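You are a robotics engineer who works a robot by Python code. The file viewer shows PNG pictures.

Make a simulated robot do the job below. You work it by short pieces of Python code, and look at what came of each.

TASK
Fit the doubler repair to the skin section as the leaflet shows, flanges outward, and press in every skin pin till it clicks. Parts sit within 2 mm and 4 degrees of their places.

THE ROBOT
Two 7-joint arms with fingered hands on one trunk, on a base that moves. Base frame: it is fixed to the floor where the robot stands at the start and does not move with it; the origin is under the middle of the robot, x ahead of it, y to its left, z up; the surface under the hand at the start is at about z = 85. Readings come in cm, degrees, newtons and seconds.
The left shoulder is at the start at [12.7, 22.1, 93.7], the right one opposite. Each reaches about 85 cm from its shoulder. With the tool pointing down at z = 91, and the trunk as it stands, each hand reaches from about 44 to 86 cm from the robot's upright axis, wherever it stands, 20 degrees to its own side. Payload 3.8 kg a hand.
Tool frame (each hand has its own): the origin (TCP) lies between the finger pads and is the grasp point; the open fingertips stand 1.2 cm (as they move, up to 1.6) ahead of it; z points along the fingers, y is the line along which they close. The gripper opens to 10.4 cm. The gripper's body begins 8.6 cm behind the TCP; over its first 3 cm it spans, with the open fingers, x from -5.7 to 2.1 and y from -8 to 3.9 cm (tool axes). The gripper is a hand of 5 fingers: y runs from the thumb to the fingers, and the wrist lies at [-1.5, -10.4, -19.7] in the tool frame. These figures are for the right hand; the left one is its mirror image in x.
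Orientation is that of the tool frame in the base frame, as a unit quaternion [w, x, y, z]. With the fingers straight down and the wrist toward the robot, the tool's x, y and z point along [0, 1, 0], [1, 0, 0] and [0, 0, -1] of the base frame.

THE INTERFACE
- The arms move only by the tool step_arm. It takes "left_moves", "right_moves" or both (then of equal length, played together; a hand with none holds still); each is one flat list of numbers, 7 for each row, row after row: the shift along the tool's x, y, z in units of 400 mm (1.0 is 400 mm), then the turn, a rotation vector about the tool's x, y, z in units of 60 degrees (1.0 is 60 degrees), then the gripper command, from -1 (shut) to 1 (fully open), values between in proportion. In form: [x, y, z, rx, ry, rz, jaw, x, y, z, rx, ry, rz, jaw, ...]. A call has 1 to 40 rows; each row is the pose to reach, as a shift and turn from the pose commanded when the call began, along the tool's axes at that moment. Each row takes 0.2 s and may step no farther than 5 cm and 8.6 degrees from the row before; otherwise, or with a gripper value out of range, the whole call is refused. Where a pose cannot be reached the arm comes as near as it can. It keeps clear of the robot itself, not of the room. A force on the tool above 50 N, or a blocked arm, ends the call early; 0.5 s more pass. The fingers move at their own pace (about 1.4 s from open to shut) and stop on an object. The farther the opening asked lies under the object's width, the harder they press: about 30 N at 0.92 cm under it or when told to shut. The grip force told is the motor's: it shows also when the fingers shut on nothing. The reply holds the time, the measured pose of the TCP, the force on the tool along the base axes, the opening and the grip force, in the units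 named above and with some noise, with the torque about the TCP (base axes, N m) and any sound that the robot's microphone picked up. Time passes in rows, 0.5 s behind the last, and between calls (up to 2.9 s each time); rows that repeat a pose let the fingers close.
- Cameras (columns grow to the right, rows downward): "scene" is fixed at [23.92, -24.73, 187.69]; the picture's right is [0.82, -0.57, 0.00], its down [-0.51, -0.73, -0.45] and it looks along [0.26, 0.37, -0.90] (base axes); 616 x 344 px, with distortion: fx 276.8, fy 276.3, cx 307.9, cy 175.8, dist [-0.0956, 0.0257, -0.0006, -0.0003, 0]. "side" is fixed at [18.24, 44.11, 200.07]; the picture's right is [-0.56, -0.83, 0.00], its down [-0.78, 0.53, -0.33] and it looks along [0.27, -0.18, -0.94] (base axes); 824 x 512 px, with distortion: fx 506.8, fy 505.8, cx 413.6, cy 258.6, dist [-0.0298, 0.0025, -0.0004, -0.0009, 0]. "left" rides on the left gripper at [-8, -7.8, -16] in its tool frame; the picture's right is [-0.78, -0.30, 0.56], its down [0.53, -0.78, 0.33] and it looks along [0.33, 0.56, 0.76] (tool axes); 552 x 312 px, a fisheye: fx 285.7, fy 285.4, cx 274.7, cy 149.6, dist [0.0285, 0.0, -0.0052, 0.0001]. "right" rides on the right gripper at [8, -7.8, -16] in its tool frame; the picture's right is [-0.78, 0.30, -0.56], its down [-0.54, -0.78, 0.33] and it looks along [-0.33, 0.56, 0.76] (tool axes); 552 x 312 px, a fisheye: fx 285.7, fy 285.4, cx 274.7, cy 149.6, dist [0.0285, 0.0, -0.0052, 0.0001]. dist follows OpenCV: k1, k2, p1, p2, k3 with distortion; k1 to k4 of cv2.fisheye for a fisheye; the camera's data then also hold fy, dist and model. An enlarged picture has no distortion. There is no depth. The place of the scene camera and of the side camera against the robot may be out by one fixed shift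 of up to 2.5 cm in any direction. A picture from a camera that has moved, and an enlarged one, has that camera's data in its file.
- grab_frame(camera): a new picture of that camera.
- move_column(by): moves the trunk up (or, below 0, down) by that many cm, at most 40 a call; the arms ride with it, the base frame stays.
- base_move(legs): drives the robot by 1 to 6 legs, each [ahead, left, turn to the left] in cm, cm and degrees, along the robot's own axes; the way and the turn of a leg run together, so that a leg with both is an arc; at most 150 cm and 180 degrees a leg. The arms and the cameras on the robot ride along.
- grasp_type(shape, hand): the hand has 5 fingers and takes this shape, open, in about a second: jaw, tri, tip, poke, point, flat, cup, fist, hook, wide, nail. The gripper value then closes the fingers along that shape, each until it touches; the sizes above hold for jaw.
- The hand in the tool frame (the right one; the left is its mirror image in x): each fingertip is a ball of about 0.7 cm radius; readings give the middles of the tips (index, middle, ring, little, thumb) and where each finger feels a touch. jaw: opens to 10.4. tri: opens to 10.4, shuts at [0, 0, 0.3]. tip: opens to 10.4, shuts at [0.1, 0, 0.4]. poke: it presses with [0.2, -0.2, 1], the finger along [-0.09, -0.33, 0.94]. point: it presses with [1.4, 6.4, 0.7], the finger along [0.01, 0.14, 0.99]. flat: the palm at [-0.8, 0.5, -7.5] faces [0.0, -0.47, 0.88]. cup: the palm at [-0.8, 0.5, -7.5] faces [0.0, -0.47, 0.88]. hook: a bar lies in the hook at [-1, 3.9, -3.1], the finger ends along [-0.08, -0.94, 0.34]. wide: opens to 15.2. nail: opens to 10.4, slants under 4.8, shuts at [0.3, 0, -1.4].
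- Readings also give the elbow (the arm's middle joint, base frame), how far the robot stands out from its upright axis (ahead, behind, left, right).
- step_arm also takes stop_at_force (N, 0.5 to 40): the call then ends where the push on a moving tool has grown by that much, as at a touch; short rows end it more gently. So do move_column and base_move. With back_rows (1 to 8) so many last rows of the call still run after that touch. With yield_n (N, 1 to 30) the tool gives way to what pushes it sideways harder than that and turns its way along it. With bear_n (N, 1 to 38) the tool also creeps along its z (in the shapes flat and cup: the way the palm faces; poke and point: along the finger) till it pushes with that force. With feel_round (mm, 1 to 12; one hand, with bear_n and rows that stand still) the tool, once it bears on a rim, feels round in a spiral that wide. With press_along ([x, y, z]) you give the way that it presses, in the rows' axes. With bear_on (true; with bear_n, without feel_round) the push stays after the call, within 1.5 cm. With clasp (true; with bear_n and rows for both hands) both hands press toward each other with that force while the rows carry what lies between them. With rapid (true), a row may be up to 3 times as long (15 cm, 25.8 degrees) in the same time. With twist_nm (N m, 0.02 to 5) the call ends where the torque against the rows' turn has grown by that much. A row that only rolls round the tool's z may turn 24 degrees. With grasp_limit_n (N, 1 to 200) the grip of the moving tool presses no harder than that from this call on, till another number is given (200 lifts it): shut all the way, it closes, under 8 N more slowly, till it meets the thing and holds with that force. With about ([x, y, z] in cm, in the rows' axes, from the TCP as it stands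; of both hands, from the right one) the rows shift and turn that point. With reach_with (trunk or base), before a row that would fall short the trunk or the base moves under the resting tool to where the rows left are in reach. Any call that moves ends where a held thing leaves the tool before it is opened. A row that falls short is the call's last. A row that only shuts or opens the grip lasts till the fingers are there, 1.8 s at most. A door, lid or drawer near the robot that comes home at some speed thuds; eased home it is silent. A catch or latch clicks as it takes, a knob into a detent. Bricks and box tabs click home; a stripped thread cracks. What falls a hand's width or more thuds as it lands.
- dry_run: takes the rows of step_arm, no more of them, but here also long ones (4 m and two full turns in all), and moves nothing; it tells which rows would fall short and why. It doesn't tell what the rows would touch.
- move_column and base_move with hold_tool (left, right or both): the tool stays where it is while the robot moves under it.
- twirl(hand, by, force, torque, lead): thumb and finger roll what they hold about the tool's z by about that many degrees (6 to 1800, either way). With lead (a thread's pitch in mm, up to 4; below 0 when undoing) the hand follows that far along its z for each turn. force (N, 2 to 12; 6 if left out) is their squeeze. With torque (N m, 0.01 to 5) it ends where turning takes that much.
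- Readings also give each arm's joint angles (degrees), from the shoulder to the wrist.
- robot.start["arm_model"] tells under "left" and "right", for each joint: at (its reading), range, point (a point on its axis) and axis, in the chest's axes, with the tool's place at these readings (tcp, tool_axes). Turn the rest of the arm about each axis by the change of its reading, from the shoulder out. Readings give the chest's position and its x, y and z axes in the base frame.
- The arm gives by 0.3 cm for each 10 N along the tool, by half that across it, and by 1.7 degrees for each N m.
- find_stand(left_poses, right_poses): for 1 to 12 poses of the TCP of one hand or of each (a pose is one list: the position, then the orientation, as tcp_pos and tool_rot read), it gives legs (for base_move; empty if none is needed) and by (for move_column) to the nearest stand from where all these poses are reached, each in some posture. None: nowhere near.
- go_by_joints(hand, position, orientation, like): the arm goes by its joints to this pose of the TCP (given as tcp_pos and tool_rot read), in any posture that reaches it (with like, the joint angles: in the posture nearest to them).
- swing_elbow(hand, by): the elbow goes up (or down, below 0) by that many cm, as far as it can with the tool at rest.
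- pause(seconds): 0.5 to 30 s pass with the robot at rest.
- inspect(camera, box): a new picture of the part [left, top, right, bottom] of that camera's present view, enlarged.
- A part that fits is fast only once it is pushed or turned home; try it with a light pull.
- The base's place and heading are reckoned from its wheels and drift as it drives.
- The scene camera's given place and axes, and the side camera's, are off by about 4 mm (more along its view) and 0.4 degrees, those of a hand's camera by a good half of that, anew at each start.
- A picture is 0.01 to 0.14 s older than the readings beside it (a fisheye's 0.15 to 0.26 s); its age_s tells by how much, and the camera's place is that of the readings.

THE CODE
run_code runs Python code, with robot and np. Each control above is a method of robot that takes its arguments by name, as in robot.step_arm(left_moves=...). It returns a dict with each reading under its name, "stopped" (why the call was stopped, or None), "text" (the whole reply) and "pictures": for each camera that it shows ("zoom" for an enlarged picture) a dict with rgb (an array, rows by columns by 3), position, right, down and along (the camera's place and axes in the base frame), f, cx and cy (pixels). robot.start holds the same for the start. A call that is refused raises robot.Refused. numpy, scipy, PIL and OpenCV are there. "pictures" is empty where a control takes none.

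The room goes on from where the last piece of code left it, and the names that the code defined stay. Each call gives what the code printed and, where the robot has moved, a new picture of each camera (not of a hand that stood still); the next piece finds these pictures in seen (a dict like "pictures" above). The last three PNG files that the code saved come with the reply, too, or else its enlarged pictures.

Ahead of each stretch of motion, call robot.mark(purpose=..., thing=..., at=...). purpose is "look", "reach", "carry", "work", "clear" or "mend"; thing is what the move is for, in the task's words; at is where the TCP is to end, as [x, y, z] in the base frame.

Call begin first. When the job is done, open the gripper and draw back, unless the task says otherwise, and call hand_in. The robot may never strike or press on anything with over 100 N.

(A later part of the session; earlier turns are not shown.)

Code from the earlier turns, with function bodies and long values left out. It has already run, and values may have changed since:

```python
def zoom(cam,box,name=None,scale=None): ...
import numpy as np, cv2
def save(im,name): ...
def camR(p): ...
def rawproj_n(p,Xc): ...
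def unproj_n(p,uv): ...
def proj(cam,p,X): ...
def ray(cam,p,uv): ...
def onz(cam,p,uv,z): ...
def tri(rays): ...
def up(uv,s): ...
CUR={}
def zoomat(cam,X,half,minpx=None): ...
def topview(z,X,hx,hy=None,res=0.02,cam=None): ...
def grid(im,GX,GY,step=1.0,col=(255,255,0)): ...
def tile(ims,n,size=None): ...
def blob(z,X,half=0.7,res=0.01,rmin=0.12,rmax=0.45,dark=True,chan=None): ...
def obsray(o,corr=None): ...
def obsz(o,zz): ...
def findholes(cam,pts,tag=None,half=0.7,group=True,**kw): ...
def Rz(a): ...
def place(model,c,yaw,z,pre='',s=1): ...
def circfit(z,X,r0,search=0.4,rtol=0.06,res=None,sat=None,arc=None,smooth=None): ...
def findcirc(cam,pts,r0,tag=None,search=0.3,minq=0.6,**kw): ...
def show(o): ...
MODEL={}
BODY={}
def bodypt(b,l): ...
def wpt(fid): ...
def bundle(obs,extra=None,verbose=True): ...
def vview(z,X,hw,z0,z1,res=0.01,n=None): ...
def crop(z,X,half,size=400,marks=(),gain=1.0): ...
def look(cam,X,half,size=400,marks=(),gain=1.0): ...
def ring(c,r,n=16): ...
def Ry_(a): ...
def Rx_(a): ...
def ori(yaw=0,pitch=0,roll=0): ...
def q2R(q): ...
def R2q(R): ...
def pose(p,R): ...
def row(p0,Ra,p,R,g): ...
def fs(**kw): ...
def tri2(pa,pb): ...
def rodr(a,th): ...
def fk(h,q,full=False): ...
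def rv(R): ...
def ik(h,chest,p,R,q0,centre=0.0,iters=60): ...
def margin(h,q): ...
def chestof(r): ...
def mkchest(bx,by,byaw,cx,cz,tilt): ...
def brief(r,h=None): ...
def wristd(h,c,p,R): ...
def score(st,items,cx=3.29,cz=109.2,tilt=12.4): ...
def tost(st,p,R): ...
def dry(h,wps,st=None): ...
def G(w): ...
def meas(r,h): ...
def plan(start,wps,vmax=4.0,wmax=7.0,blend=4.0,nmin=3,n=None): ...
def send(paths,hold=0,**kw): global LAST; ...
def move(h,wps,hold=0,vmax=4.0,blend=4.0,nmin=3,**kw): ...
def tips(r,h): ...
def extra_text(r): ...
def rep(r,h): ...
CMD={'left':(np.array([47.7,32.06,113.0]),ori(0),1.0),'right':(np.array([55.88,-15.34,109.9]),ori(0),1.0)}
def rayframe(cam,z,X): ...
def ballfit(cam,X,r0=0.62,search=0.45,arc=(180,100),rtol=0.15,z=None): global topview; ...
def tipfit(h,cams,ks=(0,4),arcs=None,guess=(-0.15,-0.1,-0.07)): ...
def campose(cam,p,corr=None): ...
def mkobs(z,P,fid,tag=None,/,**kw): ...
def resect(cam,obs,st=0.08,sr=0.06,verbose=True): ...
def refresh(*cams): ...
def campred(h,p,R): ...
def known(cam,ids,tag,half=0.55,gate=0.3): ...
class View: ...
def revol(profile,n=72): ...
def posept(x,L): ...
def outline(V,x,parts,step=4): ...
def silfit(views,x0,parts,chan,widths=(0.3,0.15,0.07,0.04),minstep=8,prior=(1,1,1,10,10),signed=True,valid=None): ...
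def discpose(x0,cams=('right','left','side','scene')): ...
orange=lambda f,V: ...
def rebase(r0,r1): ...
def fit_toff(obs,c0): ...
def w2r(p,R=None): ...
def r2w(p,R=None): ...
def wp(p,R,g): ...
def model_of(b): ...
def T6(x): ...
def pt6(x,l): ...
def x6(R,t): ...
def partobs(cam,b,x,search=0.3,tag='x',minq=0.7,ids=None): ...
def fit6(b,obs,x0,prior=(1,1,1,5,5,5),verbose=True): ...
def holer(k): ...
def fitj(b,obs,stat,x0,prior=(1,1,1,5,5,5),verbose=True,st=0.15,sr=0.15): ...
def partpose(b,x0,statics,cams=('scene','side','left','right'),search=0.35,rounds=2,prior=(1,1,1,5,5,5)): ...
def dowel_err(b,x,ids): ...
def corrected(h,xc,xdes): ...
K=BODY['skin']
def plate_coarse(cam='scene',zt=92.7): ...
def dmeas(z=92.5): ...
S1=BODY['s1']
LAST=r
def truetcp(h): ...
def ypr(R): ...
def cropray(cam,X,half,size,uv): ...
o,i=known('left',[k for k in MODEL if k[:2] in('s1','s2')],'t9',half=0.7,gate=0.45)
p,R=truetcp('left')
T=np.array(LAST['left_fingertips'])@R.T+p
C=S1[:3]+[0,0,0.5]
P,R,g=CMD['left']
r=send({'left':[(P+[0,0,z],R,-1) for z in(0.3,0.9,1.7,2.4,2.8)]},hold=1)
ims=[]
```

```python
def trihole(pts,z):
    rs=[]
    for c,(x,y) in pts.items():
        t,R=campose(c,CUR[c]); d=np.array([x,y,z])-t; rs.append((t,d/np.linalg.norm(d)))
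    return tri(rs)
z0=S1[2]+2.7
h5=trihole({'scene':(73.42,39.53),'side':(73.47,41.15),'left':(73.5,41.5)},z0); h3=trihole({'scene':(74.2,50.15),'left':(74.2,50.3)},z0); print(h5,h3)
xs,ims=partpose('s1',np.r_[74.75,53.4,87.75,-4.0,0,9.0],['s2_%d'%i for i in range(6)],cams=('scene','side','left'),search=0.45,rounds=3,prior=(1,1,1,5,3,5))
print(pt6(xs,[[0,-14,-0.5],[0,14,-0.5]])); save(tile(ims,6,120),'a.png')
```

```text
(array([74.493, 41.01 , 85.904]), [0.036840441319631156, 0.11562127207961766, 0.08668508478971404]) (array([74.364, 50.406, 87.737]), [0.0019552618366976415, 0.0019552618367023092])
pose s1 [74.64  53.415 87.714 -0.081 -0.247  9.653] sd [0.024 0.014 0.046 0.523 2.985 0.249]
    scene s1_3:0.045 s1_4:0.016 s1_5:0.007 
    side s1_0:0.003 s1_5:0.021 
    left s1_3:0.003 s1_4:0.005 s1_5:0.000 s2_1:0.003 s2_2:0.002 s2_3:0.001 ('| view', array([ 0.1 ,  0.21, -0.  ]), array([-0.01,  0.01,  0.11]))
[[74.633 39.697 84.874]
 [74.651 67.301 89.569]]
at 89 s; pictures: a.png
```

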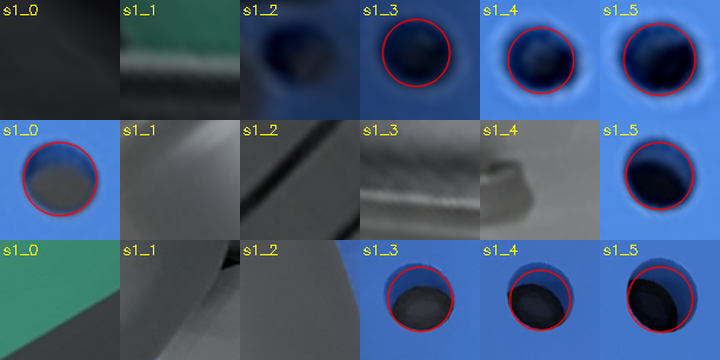

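```python
P,R,g=CMD['left']
robot.mark(purpose="mend",thing="blue strip",at=list(P-[0,0,2.5]))
r=move('left',[(P+[0,0,-2.6],R,-1)],nmin=4); rep(r,'left')
P,R,g=CMD['left']
r=send({'left':[(P,R,G(3.8)),(P+[0,0,0.8],R,G(4.0)),(P+[0,-0.1,2.4],R,G(4.2)),(P+[0,-0.25,3.8],R,G(4.4)),(P+[0,-0.3,4.3],R,G(4.4))]}); rep(r,'left')
r=robot.grasp_type(shape='tri',hand='left'); LAST=r; CMD['left']=CMD['left'][:2]+(1.0,); rep(r,'left')
refresh()
xs,ims=partpose('s1',np.r_[74.7,53.4,85.37,0,0,0],['s2_%d'%i for i in range(6)],cams=('scene','side','left'),search=0.45,rounds=2,prior=(1,1,0.05,5,.1,.1))
p,R=truetcp('left'); print('true',p,ypr(R),'cmd',r2w(CMD['left'][0]))
```

```text
t=90.1 stop=None 
 left p=[74.68, 53.75, 84.53] ypr=[ 0.2  0.2 -0. ] F=[-1.3, 0.7, 1.9] T=[-0.04, 0.01, -0.03] w=2.09 gf=6.6 q=[ 116.   82. -112.  100.   59.  -57.   57.] el=[ 39.  76. 109.]
  tips [[-0.27, 1.71, -1.25], [0.89, -0.32, -5.96], [2.47, -0.52, -6.59], [3.68, -0.55, -7.08], [-0.32, -1.96, -1.53]] cmd-meas [ 0.02 -0.04  0.07] chest [5.86, 36.95, 109.52]
  >> left_touch: [[0.09, 1.3, -0.82], -, -, -, [0.05, -1.5, -0.7]] | left joints allow a turn about the tool's z of: [120.0, -130.0]
t=92.3 stop=None 
 left p=[74.78, 53.4, 88.63] ypr=[0.2 0.1 0.1] F=[-0.4, -0.3, -1.1] T=[0.0, -0.01, -0.02] w=4.3 gf=0.1 q=[ 118.   82. -108.  100.   62.  -63.   54.] el=[ 39.  77. 110.]
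  tips [[-0.11, 2.91, -1.27], [0.91, -0.3, -4.88], [2.53, -0.73, -5.44], [3.49, -0.92, -6.17], [-0.16, -3.04, -1.52]] cmd-meas [-0.08  0.01  0.27] chest [5.91, 36.94, 109.51]
  >> left joints allow a turn about the tool's z of: [120.0, -130.0]
t=93.2 stop=None 
 left p=[74.79, 53.41, 88.6] ypr=[0.2 0.1 0.1] F=[-0.4, -0.2, -0.2] T=[0.04, -0.02, 0.02] w=9.56 gf=0.0 q=[ 118.   82. -108.  100.   62.  -63.   54.] el=[ 39.  77. 110.]
  tips [[-0.87, 5.84, 0.33], [0.94, 5.19, 0.37], [2.53, -0.73, -5.44], [3.49, -0.92, -6.17], [-0.04, -5.72, 0.2]] cmd-meas [-0.09  0.    0.3 ] chest [5.91, 36.95, 109.51]
pose s1 [74.696 53.407 85.365 -0.014 -0.     0.035] sd [0.007 0.007 0.013 0.031 0.1   0.047]
    scene s1_0:0.010 s1_2:0.004 s1_3:0.003 s1_4:0.011 s1_5:0.009 
    side s1_0:0.010 s1_3:0.007 s1_4:0.042 s1_5:0.005 
    left s1_0:0.003 s1_2:0.003 s1_3:0.005 s1_4:0.004 s1_5:0.004 s2_2:0.004 s2_3:0.001 s2_4:0.004 ('| view', array([-0.02,  0.23, -0.02]), array([0.01, 0.02, 0.11]))
true [75.044 53.431 88.681] [-0.074  0.145 -0.002] cmd [74.943 53.048 88.9  ]
at 109 s; pictures: scene, left, side, 1768_zoom.png, 1769_zoom.png, 1770_zoom.png
```

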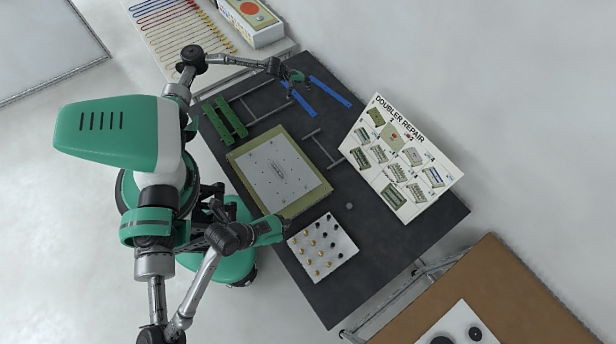

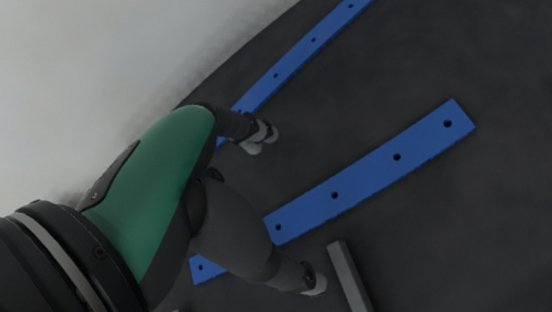

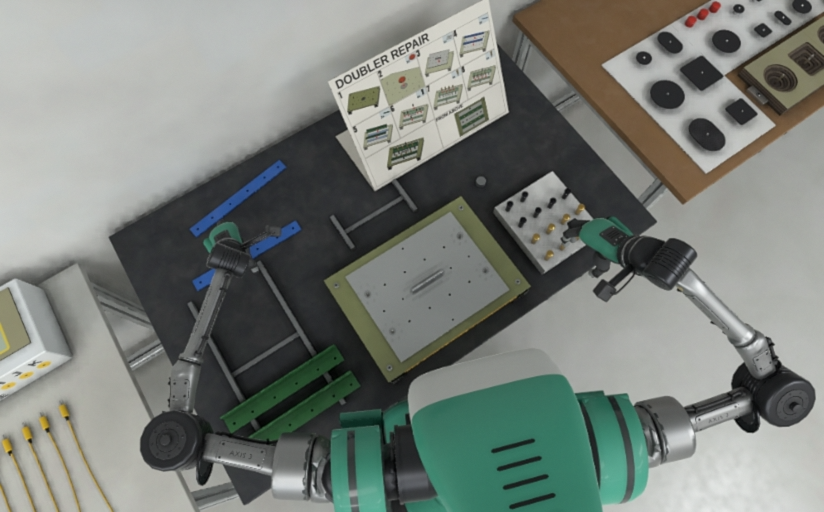

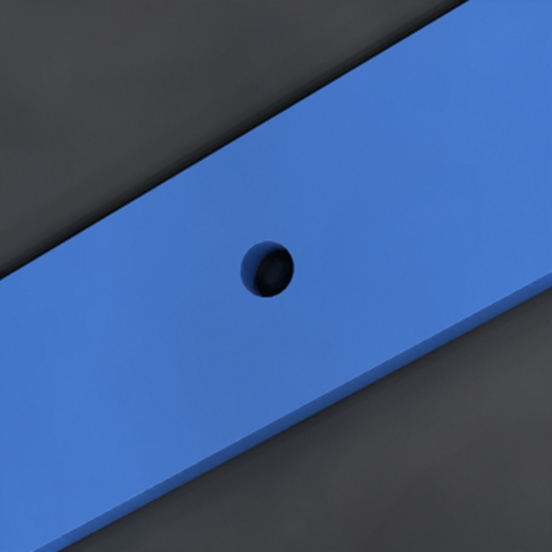

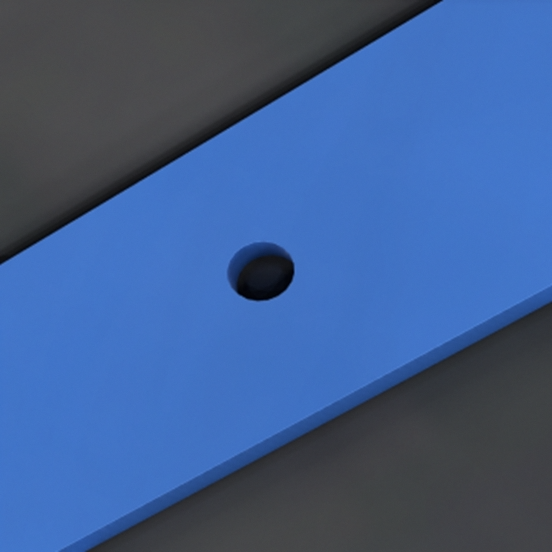

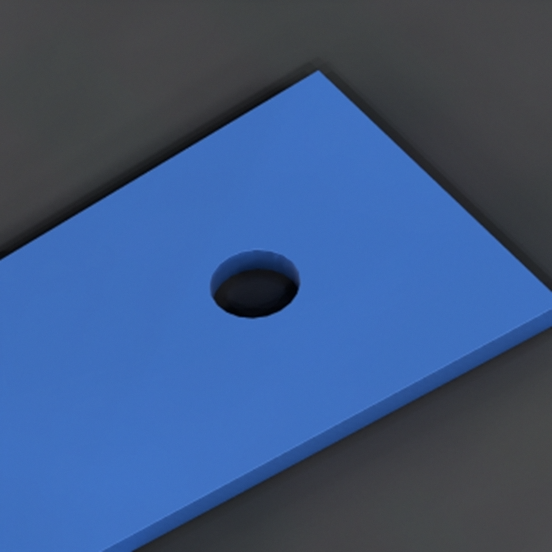

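```python
BODY['s1']=np.r_[xs[:2],85.365,xs[3]]; S1=BODY['s1']
P0,R,g=CMD['left']; P=P0+[-0.27,0.06,-2.55]
robot.mark(purpose="reach",thing="blue strip",at=list(P-[0,0,0.25]))
r=send({'left':[(P0+[-0.1,0.02,-0.1],R,G(3.7)),(P0+[-0.2,0.05,-0.3],R,G(3.7)),(P0+[-0.27,0.06,-0.7],R,G(3.7)),(P0+[-0.27,0.06,-1.3],R,G(3.7)),(P0+[-0.27,0.06,-2.0],R,G(3.7)),(P,R,G(3.7))]}); rep(r,'left')
r=send({'left':[(P,R,G(3.7))]*3},bear_n=3); rep(r,'left')
refresh()
C=S1[:3]+[0,0,0.5]
save(tile([look(c,C,4.5,700,gain=1.3) for c in ['left','scene']],3),'b.png')
```

```text
t=111.9 stop=None 
 left p=[74.4, 53.52, 86.27] ypr=[ 0.2  0.2 -0. ] F=[-1.0, 1.3, 3.9] T=[-0.01, 0.08, -0.01] w=3.95 gf=6.6 q=[ 116.   82. -109.  101.   60.  -60.   56.] el=[ 39.  76. 109.]
  tips [[-0.82, 2.49, 0.31], [0.92, 2.58, 0.38], [2.45, -0.72, -5.6], [3.49, -0.92, -6.17], [0.1, -2.83, 0.31]] cmd-meas [ 0.03 -0.05  0.08] chest [5.84, 36.95, 109.52]
  >> left_touch: [[-1.23, 2.6, 1.15], -, -, -, [-0.27, -3.19, 1.18]] | left joints allow a turn about the tool's z of: [120.0, -130.0]
t=112.7 stop=stopped in row 2 (left hand): the held thing left the tool; the commanded pose is now the measured one 
 left p=[74.42, 53.5, 86.28] ypr=[ 0.   0.1 -0.1] F=[1.3, 0.3, 3.6] T=[-0.02, 0.1, 0.01] w=3.67 gf=0.0 q=[ 116.   82. -109.  101.   60.  -60.   56.] el=[ 39.  76. 109.]
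  tips [[-0.88, 2.52, 0.43], [0.92, 2.58, 0.38], [2.45, -0.72, -5.6], [3.55, -0.78, -6.22], [0.02, -2.74, 0.31]] cmd-meas [0. 0. 0.] chest [5.89, 36.94, 109.51]
  >> left_mean force: [-1.64, -1.1, 2.4] | left_touch: [-, -, -, -, [-0.41, -3.07, 1.18]] | right_mean force: [0.11, -0.16, -0.32] | left joints allow a turn about the tool's z of: [120.0, -130.0] | stopped in row 2 (left hand): the held thing left the tool; the commanded pose is now the measured one
at 113 s; pictures: scene, left, side, b.png
```

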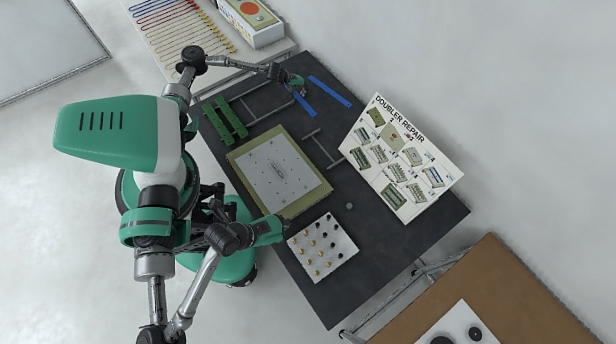

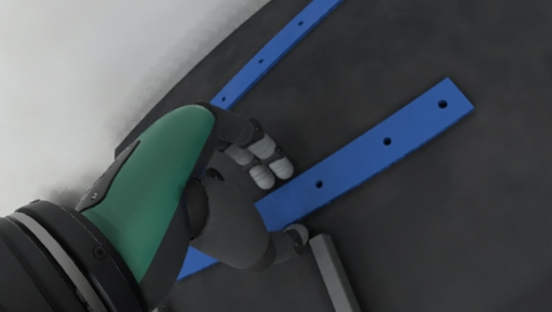

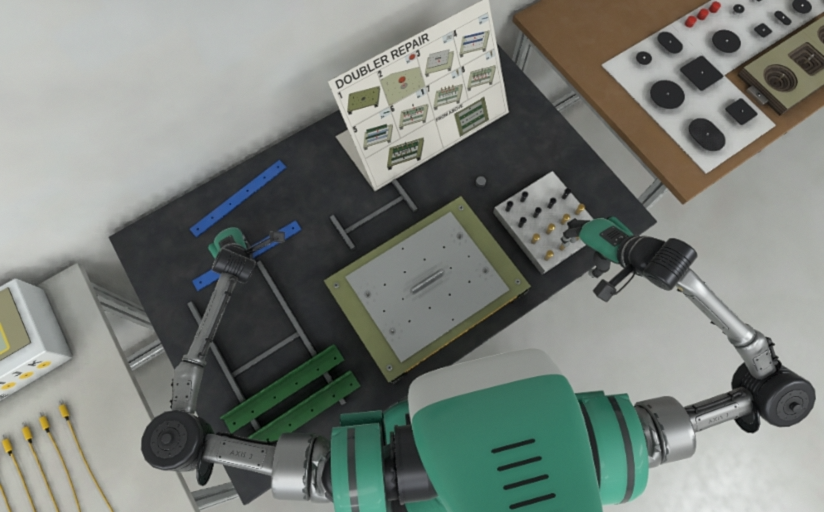

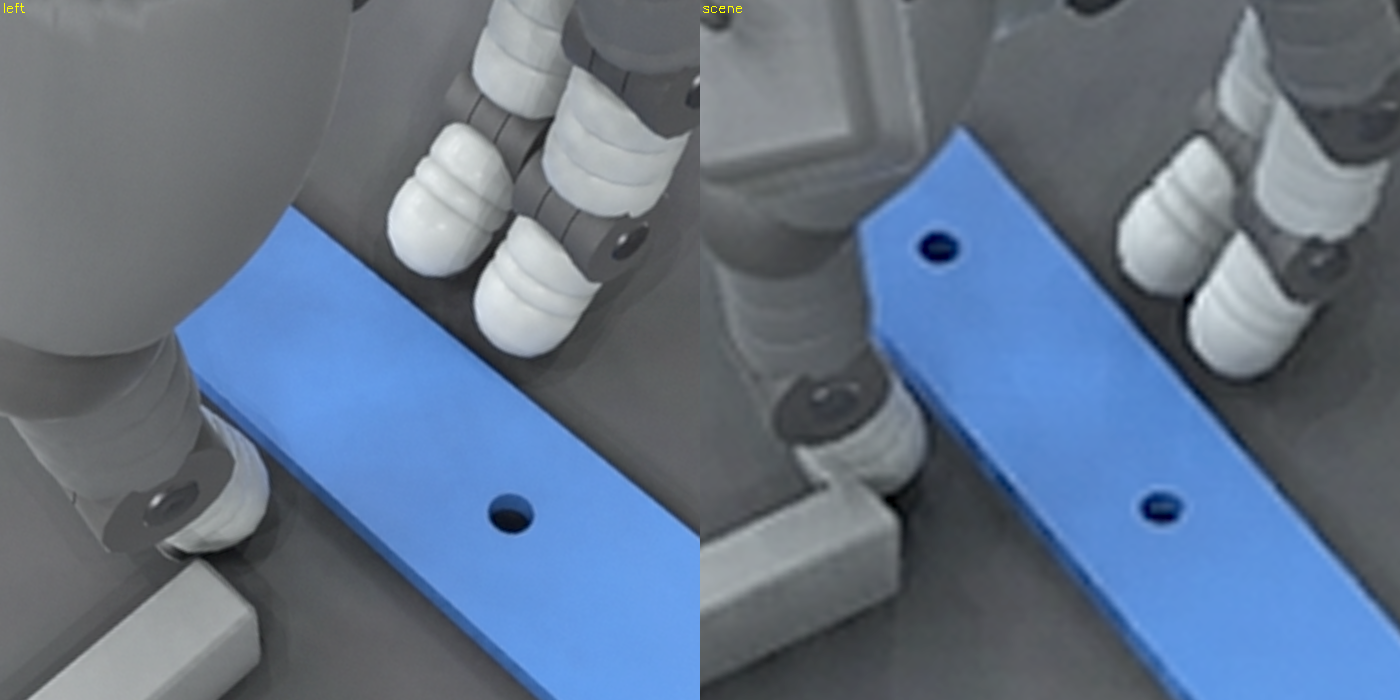

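```python
P,R,g=CMD['left']; R=w2r([0,0,0],ori(S1[3]))[1]; CMD['left']=(P,meas(LAST,'left')[1],g)
robot.mark(purpose="reach",thing="blue strip",at=list(P))
r=send({'left':[(P,R,-1)]*3},bear_n=3,grasp_limit_n=7); rep(r,'left')
refresh()
im1=look('left',C,4.5,700,gain=1.3)
if not r['stopped']:
    P,R,g=CMD['left']
    robot.mark(purpose="carry",thing="blue strip",at=list(w2r([K[0]-5,K[1],91.5])))
    r=send({'left':[(P+[0,0,z],R,-1) for z in(0.3,0.9,1.7,2.4,2.8)]},hold=1); rep(r,'left')
    refresh()
    save(tile([im1]+[look(c,C+[0,0,2.5],4.5,700,gain=1.3) for c in ['left']],3),'b.png')
    ims=[]
    for c in ['scene','side','left']:
        X=S1[:3]+[0,0,2.5]; z=zoomat(c,X,[4,16,0.1]); im,GX,GY=topview(z,X,4,17,0.03); ims.append(grid(im,GX,GY,2))
    save(tile(ims,1),'a.png')
```

```text
t=113.8 stop=None 
 left p=[74.33, 53.34, 86.28] ypr=[-0.  -0.1 -0.1] F=[-0.6, 0.3, 3.2] T=[-0.01, 0.07, -0.05] w=1.83 gf=4.2 q=[ 116.   82. -109.  101.   60.  -60.   56.] el=[ 39.  76. 109.]
  tips [[-0.94, 1.51, 0.49], [0.93, 2.01, 0.39], [2.47, -0.65, -5.46], [3.55, -0.78, -6.22], [-0.07, -2.03, 0.38]] cmd-meas [0. 0. 0.] chest [5.84, 36.94, 109.51]
  >> left_mean force: [-0.76, 0.04, 3.41] | left_touch: [[-1.01, 1.18, 0.91], -, -, -, [-0.25, -2.09, 1.13]] | right_mean force: [0.14, 0.02, 0.13] | left joints allow a turn about the tool's z of: [120.0, -130.0]
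t=115.0 stop=stopped in row 4 (left hand): the held thing left the tool; the commanded pose is now the measured one 
 left p=[74.42, 53.54, 87.15] ypr=[0.2 0.1 0.1] F=[-0.2, -0.4, 0.1] T=[-0.02, -0.02, 0.0] w=1.38 gf=7.2 q=[ 116.   82. -108.  101.   61.  -62.   55.] el=[ 39.  77. 109.]
  tips [[-0.76, 0.94, 0.25], [0.92, 1.17, 0.19], [2.49, -0.61, -6.48], [3.57, -0.69, -6.89], [-0.09, -0.71, 0.17]] cmd-meas [0. 0. 0.] chest [5.94, 36.91, 109.59]
  >> left joints allow a turn about the tool's z of: [120.0, -130.0] | stopped in row 4 (left hand): the held thing left the tool; the commanded pose is now the measured one
at 115 s; pictures: scene, left, side, b.png, a.png
```

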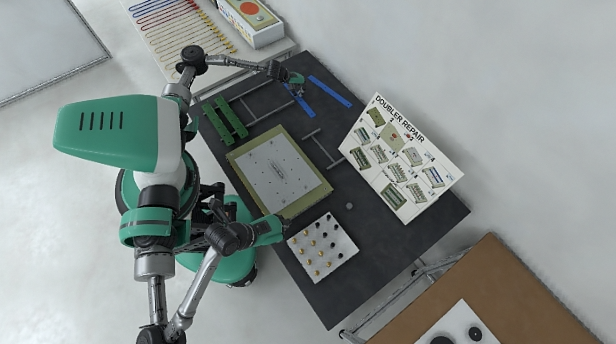

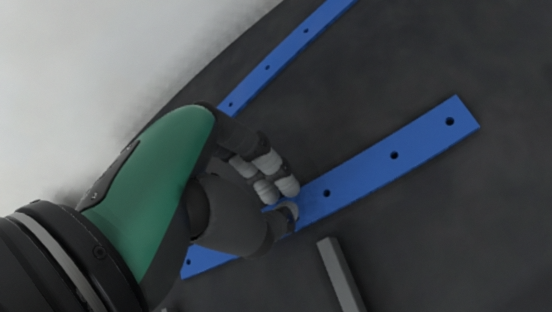

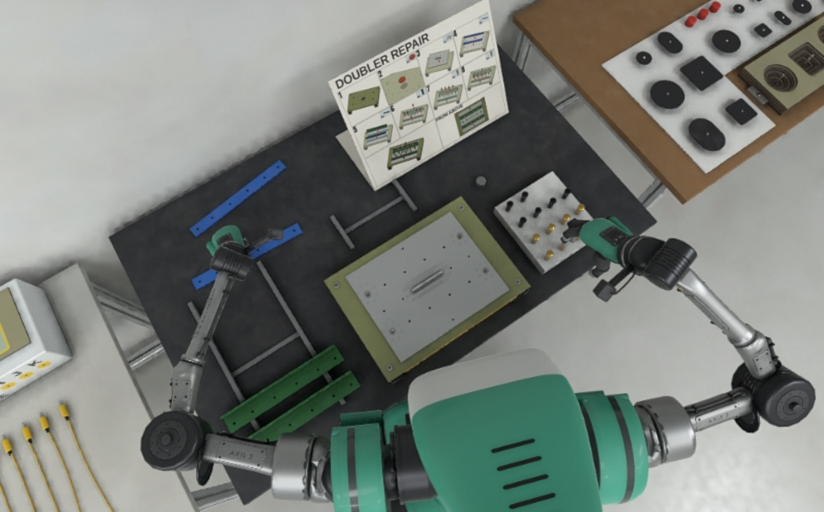

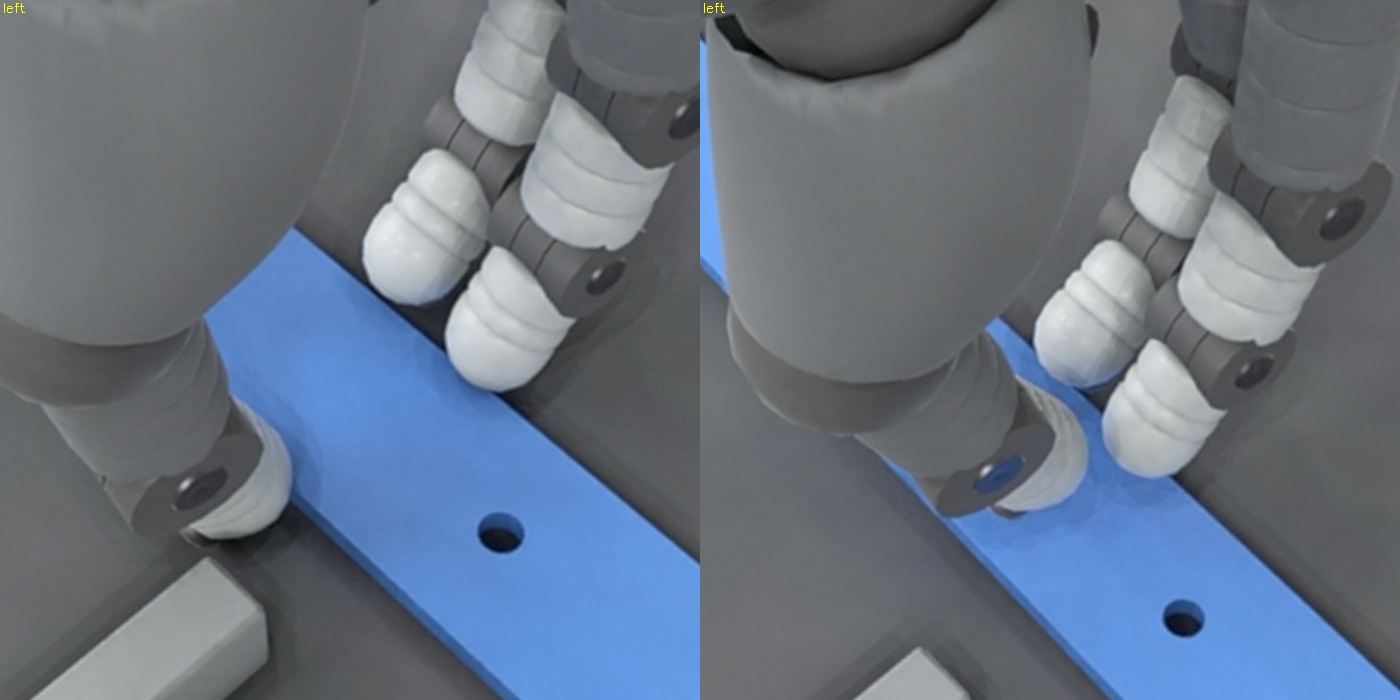

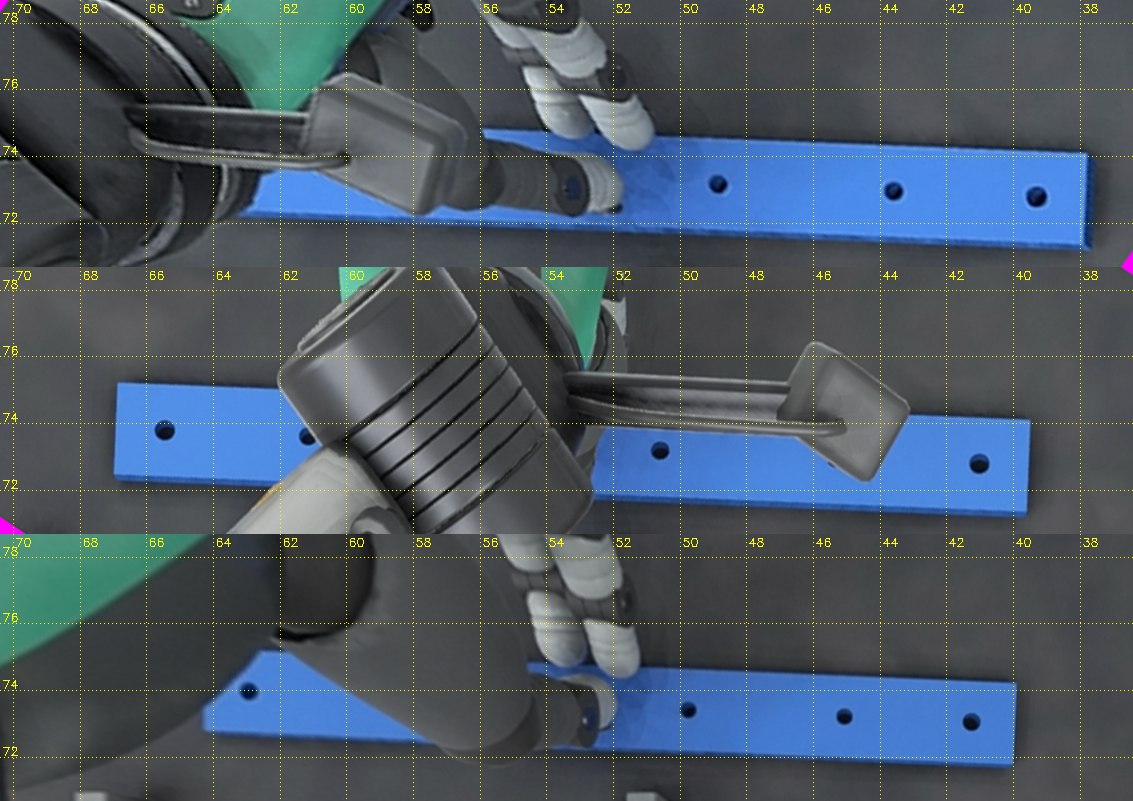

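```python
xs,ims=partpose('s1',np.r_[74.55,53.4,85.37,-2.4,0,0],['s2_%d'%i for i in range(6)],cams=('scene','side','left'),search=0.45,rounds=2,prior=(1,1,0.05,5,.1,.1))
p,R=truetcp('left'); print('true',p,ypr(R),'cmd',r2w(CMD['left'][0]))
BODY['s1']=np.r_[xs[:2],85.365,xs[3]]; S1=BODY['s1']
RN=ori(S1[3],0,-9)
tgt=np.r_[S1[:2]+[0.05,0.05-0.22],88.5]
robot.mark(purpose="mend",thing="blue strip",at=list(w2r(np.r_[tgt[:2],84.5])))
r=move('left',[wp(tgt,RN,G(5))],nmin=4); rep(r,'left')
r=robot.grasp_type(shape='nail',hand='left'); LAST=r; CMD['left']=CMD['left'][:2]+(1.0,)
P0,R,g=CMD['left']; g=G(3.8)
r=send({'left':[(P0,R,g)]+[(P0-[0,0,dz],R,g) for dz in(0.3,0.9,1.8,2.7,3.2,3.4)]},hold=1); rep(r,'left')
refresh()
o,i=known('left',[k for k in MODEL if k[:2] in('s1','s2')],'t9',half=0.7,gate=0.45); resect('left',o,st=0.2,sr=0.1)
p,R=truetcp('left'); print('true',p,ypr(R),'cmd',r2w(CMD['left'][0]))
T=np.array(LAST['left_fingertips'])@R.T+p; print(T[[0,4]],S1)
C=S1[:3]+[0,0,0.5]
save(tile([look(c,C,4.5,700,marks=[T[[0,4]]],gain=1.3) for c in ['left','scene']],3),'b.png')
```

```text
pose s1 [74.493 53.472 85.379 -2.312  0.     0.054] sd [0.01  0.007 0.017 0.038 0.1   0.062]
    scene s1_3:0.004 s1_4:0.004 s1_5:0.016 
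    side s1_0:0.003 s1_3:0.007 s1_5:0.005 
    left s1_0:0.003 s1_3:0.009 s1_4:0.003 s1_5:0.004 s2_1:0.004 s2_2:0.002 s2_3:0.005 ('| view', array([ 0.05,  0.29, -0.01]), array([-0.02,  0.15,  0.08]))
true [74.837 53.408 87.321] [-0.072  0.14   0.046] cmd [74.663 53.178 87.15 ]
t=116.7 stop=None 
 left p=[74.44, 53.53, 88.54] ypr=[-2.   0.2 -8.9] F=[-0.1, 0.2, 0.6] T=[0.01, 0.03, -0.03] w=4.19 gf=0.1 q=[ 116.   87. -106.  100.   70.  -55.   49.] el=[ 37.  78. 109.]
  tips [[-0.86, 3.13, 0.33], [0.93, 3.16, 0.42], [2.5, -0.68, -5.59], [3.58, -0.9, -6.19], [-0.04, -3.08, 0.32]] cmd-meas [-0.14  0.13 -0.04] chest [5.91, 36.91, 109.6]
  >> left joints allow a turn about the tool's z of: [120.0, -140.0]
t=121.2 stop=None 
 left p=[74.47, 53.59, 85.14] ypr=[-2.   0.2 -8.9] F=[-0.5, -0.3, -0.2] T=[0.0, 0.01, 0.01] w=3.77 gf=0.1 q=[ 112.   86. -108.   99.   68.  -50.   52.] el=[ 38.  78. 109.]
  tips [[-0.16, 2.64, -1.38], [0.94, -0.39, -4.68], [2.5, -0.68, -5.59], [3.71, -0.84, -6.21], [-0.1, -2.78, -1.49]] cmd-meas [-0.17  0.07 -0.04] chest [5.91, 36.91, 109.6]
  >> left joints allow a turn about the tool's z of: [110.0, -140.0]
resect left 6 dt(world) [0.054 0.343 0.103] dr [-0.046  0.054  0.076] res med 0.004 max 0.008
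true [74.729 53.582 85.259] [-2.212  0.098 -8.921] cmd [74.543 53.302 85.1  ]
[[77.367 53.536 86.651]
 [71.954 53.821 86.741]] [74.493 53.472 85.365 -2.312]
at 121 s; pictures: scene, left, side, b.png
```

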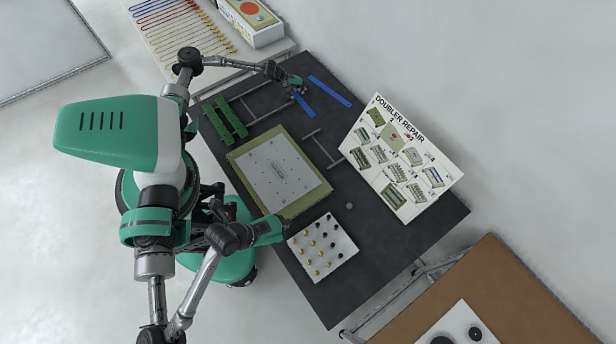

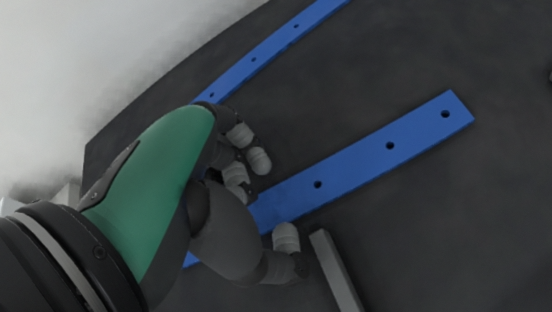

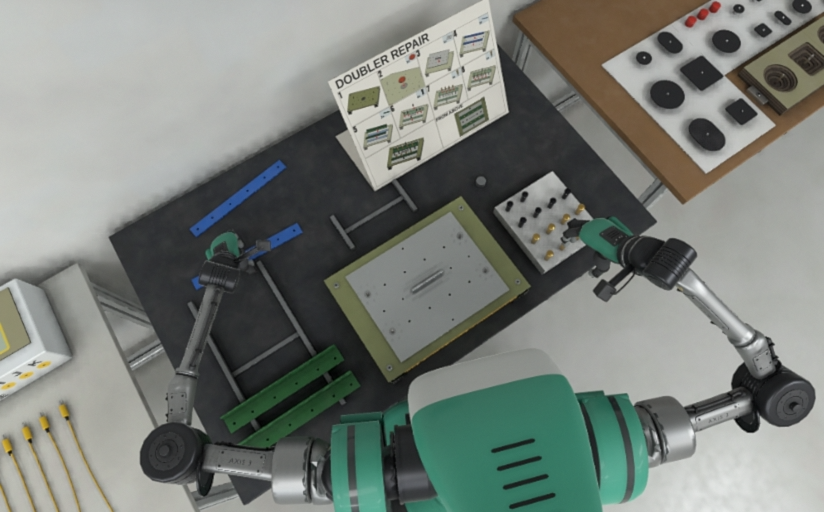

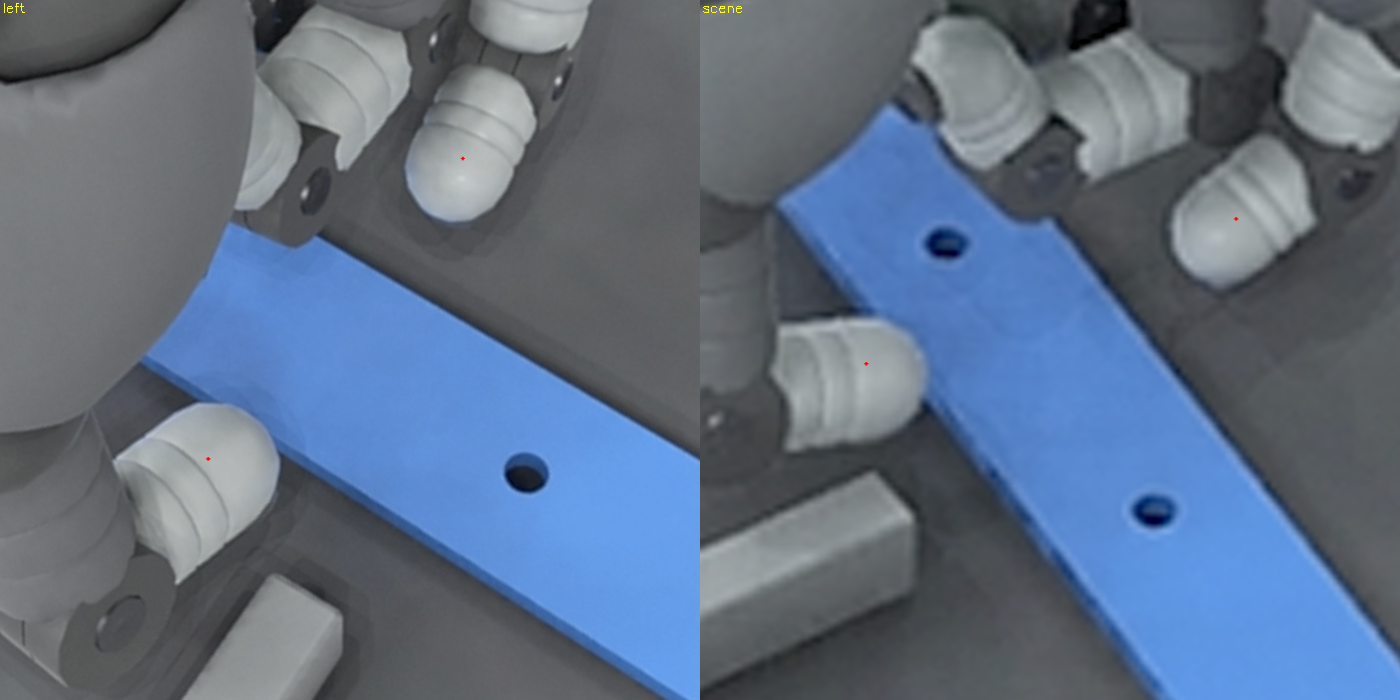

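```python
P,R,g=CMD['left']; P=P+[-0.15,-0.08,-0.55]
robot.mark(purpose="reach",thing="blue strip",at=list(P))
r=send({'left':[(P,R,g)]*4},bear_n=3); rep(r,'left')
P,R,g=CMD['left']
r=send({'left':[(P,R,-1)]*5},bear_n=3,grasp_limit_n=7); rep(r,'left')
if not r['stopped'] and r['left_gripper_force']>6 and r['left_gripper_width']>1.9:
    P,R,g=CMD['left']
    robot.mark(purpose="carry",thing="blue strip",at=list(w2r([K[0]-5,K[1],90.5])))
    r=send({'left':[(P+[0,0,z],R,-1) for z in(0.3,0.9,1.7,2.5,3.3,4.0,4.3)]},hold=1); rep(r,'left')
refresh()
ims=[]
for c in ['scene','side','left']:
    X=S1[:3]+[0,0,4]; z=zoomat(c,X,[4,16,0.1]); im,GX,GY=topview(z,X,4,17,0.03); ims.append(grid(im,GX,GY,2))
save(tile(ims,1),'a.png')
```

```text
t=122.1 stop=None 
 left p=[74.26, 53.45, 84.32] ypr=[-2.  -0.  -8.9] F=[-0.3, 0.9, 2.1] T=[0.0, 0.11, -0.01] w=3.82 gf=0.0 q=[ 111.   86. -108.  100.   66.  -49.   53.] el=[ 38.  78. 109.]
  tips [[-0.16, 2.64, -1.38], [0.94, -0.39, -4.68], [2.5, -0.68, -5.59], [3.71, -0.84, -6.21], [-0.1, -2.78, -1.49]] cmd-meas [0. 0. 0.] chest [5.9, 37.07, 109.63]
  >> left_mean force: [0.3, -0.42, 0.73] | left_touch: [-, -, -, -, [0.34, -2.61, -0.73]] | right_mean force: [-0.39, 0.22, -0.29] | left joints allow a turn about the tool's z of: [110.0, -140.0]
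t=124.2 stop=None 
 left p=[74.26, 53.43, 84.31] ypr=[-2.   0.2 -8.9] F=[0.5, 1.3, 4.1] T=[0.0, 0.03, -0.02] w=2.29 gf=7.4 q=[ 111.   86. -108.  100.   66.  -49.   53.] el=[ 38.  78. 109.]
  tips [[-0.34, 1.88, -1.34], [0.94, -0.37, -5.62], [2.56, -0.68, -6.29], [3.64, -0.73, -6.74], [-0.26, -2.02, -1.51]] cmd-meas [0. 0. 0.] chest [5.88, 37.08, 109.63]
  >> left_mean force: [0.01, 0.38, 2.86] | left_touch: [[-0.13, 1.41, -0.84], -, -, -, [0.06, -1.4, -0.96]] | right_mean force: [0.1, 0.07, -0.04] | left joints allow a turn about the tool's z of: [120.0, -140.0]
t=126.0 stop=None 
 left p=[74.24, 53.47, 88.58] ypr=[-2.   0.2 -8.9] F=[-0.4, -0.4, -0.9] T=[-0.02, 0.03, 0.0] w=2.17 gf=7.1 q=[ 114.   87. -104.  101.   70.  -55.   50.] el=[ 37.  78. 109.]
  tips [[-0.39, 1.79, -1.29], [0.88, -0.28, -5.79], [2.47, -0.34, -6.51], [3.71, -0.64, -7.03], [-0.19, -1.99, -1.41]] cmd-meas [ 0.02 -0.04  0.03] chest [5.94, 37.09, 109.63]
  >> left_touch: [[0.17, 1.34, -0.84], -, -, -, [0.13, -1.54, -0.67]] | left joints allow a turn about the tool's z of: [120.0, -140.0]
at 126 s; pictures: scene, left, side, a.png
```

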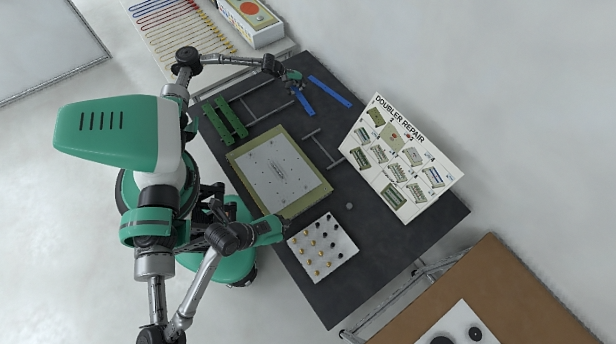

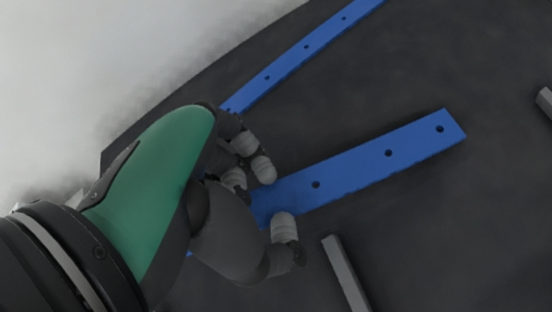

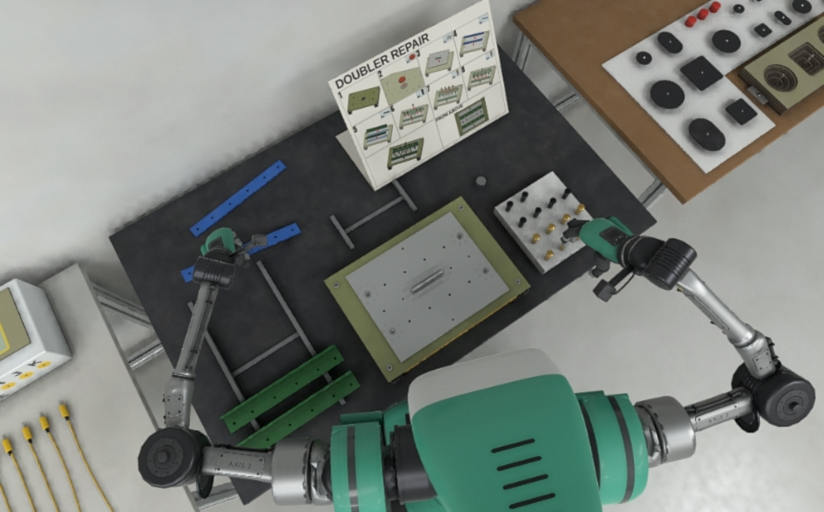

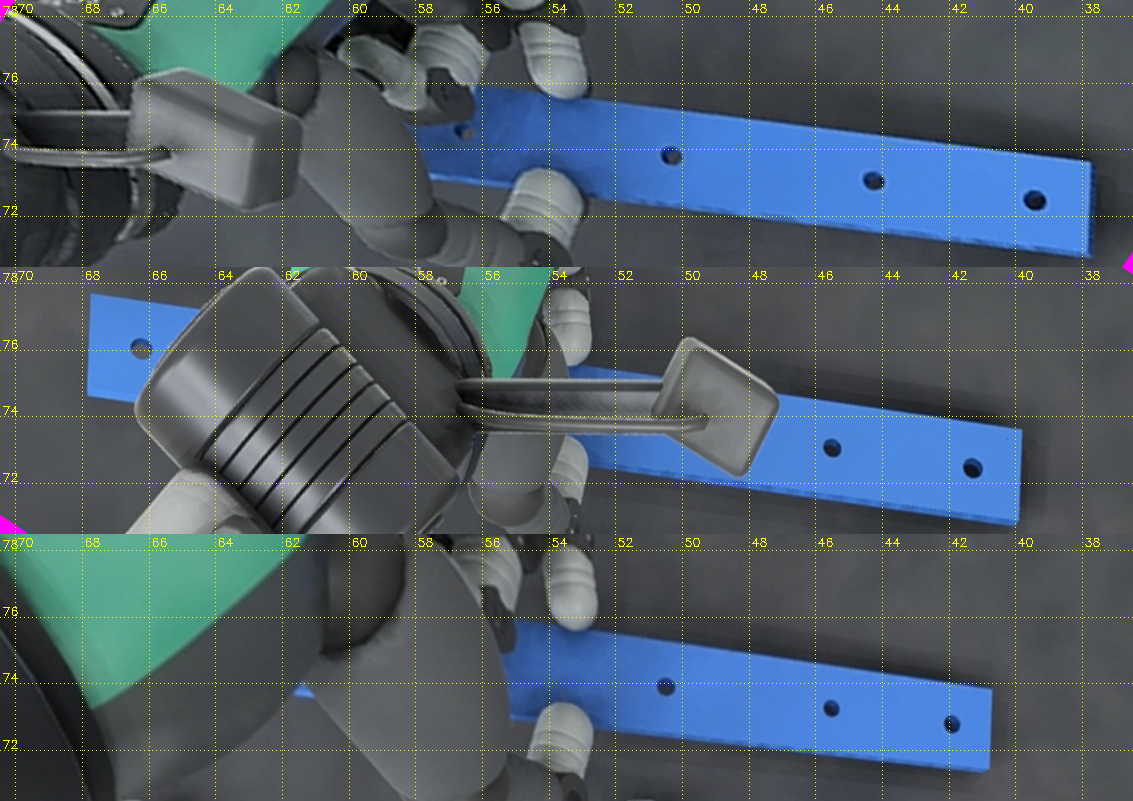

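```python
z0=S1[2]+4
h5=trihole({'scene':(72.45,39.4),'side':(72.45,41.25),'left':(72.8,41.9)},z0); print(h5)
xs,ims=partpose('s1',np.r_[74.45,53.5,89.45,-2.5,0,13.5],['s2_%d'%i for i in range(6)],cams=('scene','side','left'),search=0.45,rounds=3,prior=(1,1,1,5,3,5))
print(pt6(xs,[[0,-14,-0.5],[0,14,-0.5]])); save(tile(ims,6,120),'a.png')
p,R=truetcp('left'); print('true',p,ypr(R),'strip in tool',(xs[:3]-p)@R)
save(tile([look(c,xs[:3],2.6,700,gain=1.5) for c in ['left','scene']],3),'b.png')
```

```text
(array([73.683, 41.094, 86.931]), [0.05858357625007731, 0.128209909949152, 0.11784852658666646])
pose s1 [74.177 53.439 89.407 -1.906 -0.049 12.629] sd [0.019 0.011 0.036 0.676 2.973 0.219]
    scene s1_3:0.010 s1_4:0.017 s1_5:0.015 
    side s1_0:0.003 s1_4:0.014 s1_5:0.018 
    left s1_3:0.005 s1_4:0.010 s1_5:0.018 s2_1:0.010 s2_2:0.015 s2_3:0.006 s2_4:0.008 ('| view', array([-0.01,  0.27, -0.16]), array([-0.03, -0.13, -0.03]))
[[73.729 39.894 85.858]
 [74.632 67.202 91.98 ]]
true [74.481 53.522 88.425] [-2.244  0.332 -8.961] strip in tool [-0.248 -0.295 -0.957]
at 126 s; pictures: a.png, b.png
```

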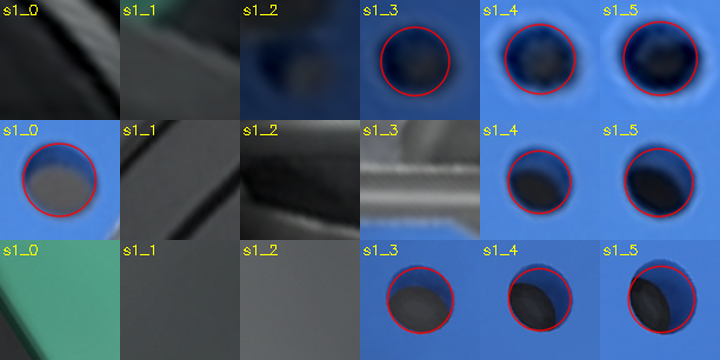

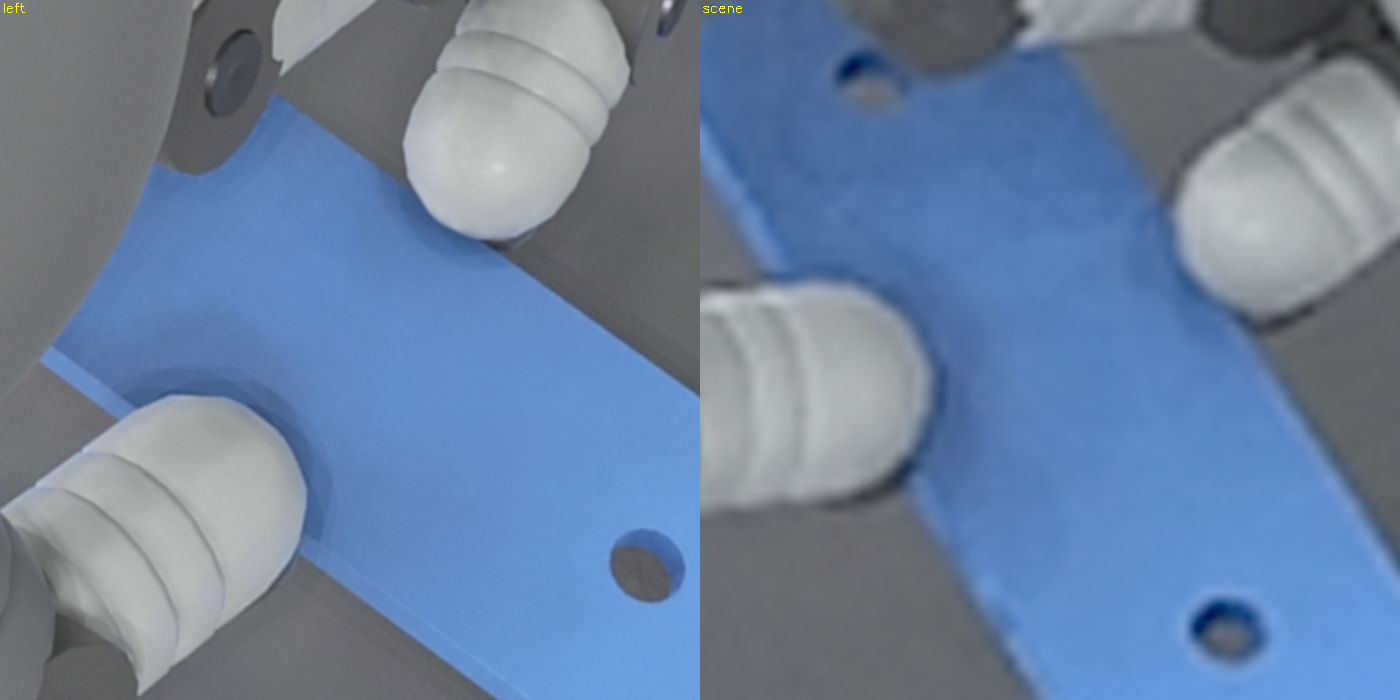

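```python
r=robot.pause(seconds=0.6); LAST=r; rep(r,'left'); refresh()
xs2,ims=partpose('s1',xs,['s2_%d'%i for i in range(6)],cams=('scene','side','left'),search=0.6,rounds=3,prior=(1,1,1,5,3,5))
print(pt6(xs2,[[0,-14,-0.5],[0,14,-0.5]])); save(tile(ims,6,120),'a.png')
```

```text
t=126.6 stop=None 
 left p=[74.24, 53.45, 88.56] ypr=[-2.  -0.  -8.9] F=[-0.3, -0.1, -0.8] T=[0.01, -0.01, 0.0] w=2.17 gf=6.3 q=[ 114.   87. -104.  101.   70.  -55.   50.] el=[ 37.  78. 109.]
  tips [[-0.18, 1.79, -1.27], [0.88, -0.28, -5.79], [2.47, -0.34, -6.51], [3.71, -0.64, -7.03], [-0.19, -1.99, -1.41]] cmd-meas [ 0.02 -0.02  0.05] chest [5.94, 37.08, 109.63]
  >> left_mean force: [0.03, 0.11, -1.09] | left_touch: [[0.29, 1.29, -0.76], -, -, -, [0.07, -1.47, -0.74]] | right_mean force: [0.0, 0.33, 0.0]
pose s1 [74.156 53.412 89.418 -1.596 -0.074 12.759] sd [0.018 0.011 0.034 0.682 2.973 0.208]
    scene s1_3:0.006 s1_4:0.023 s1_5:0.012 
    side s1_0:0.005 s1_4:0.014 s1_5:0.012 
    left s1_3:0.003 s1_4:0.003 s1_5:0.008 s2_1:0.011 s2_2:0.005 s2_3:0.004 s2_4:0.003 ('| view', array([-0.02,  0.22, -0.  ]), array([-0.02, -0.  ,  0.07]))
[[73.784 39.873 85.838]
 [74.536 67.172 92.022]]
at 127 s; pictures: scene, side, a.png
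```

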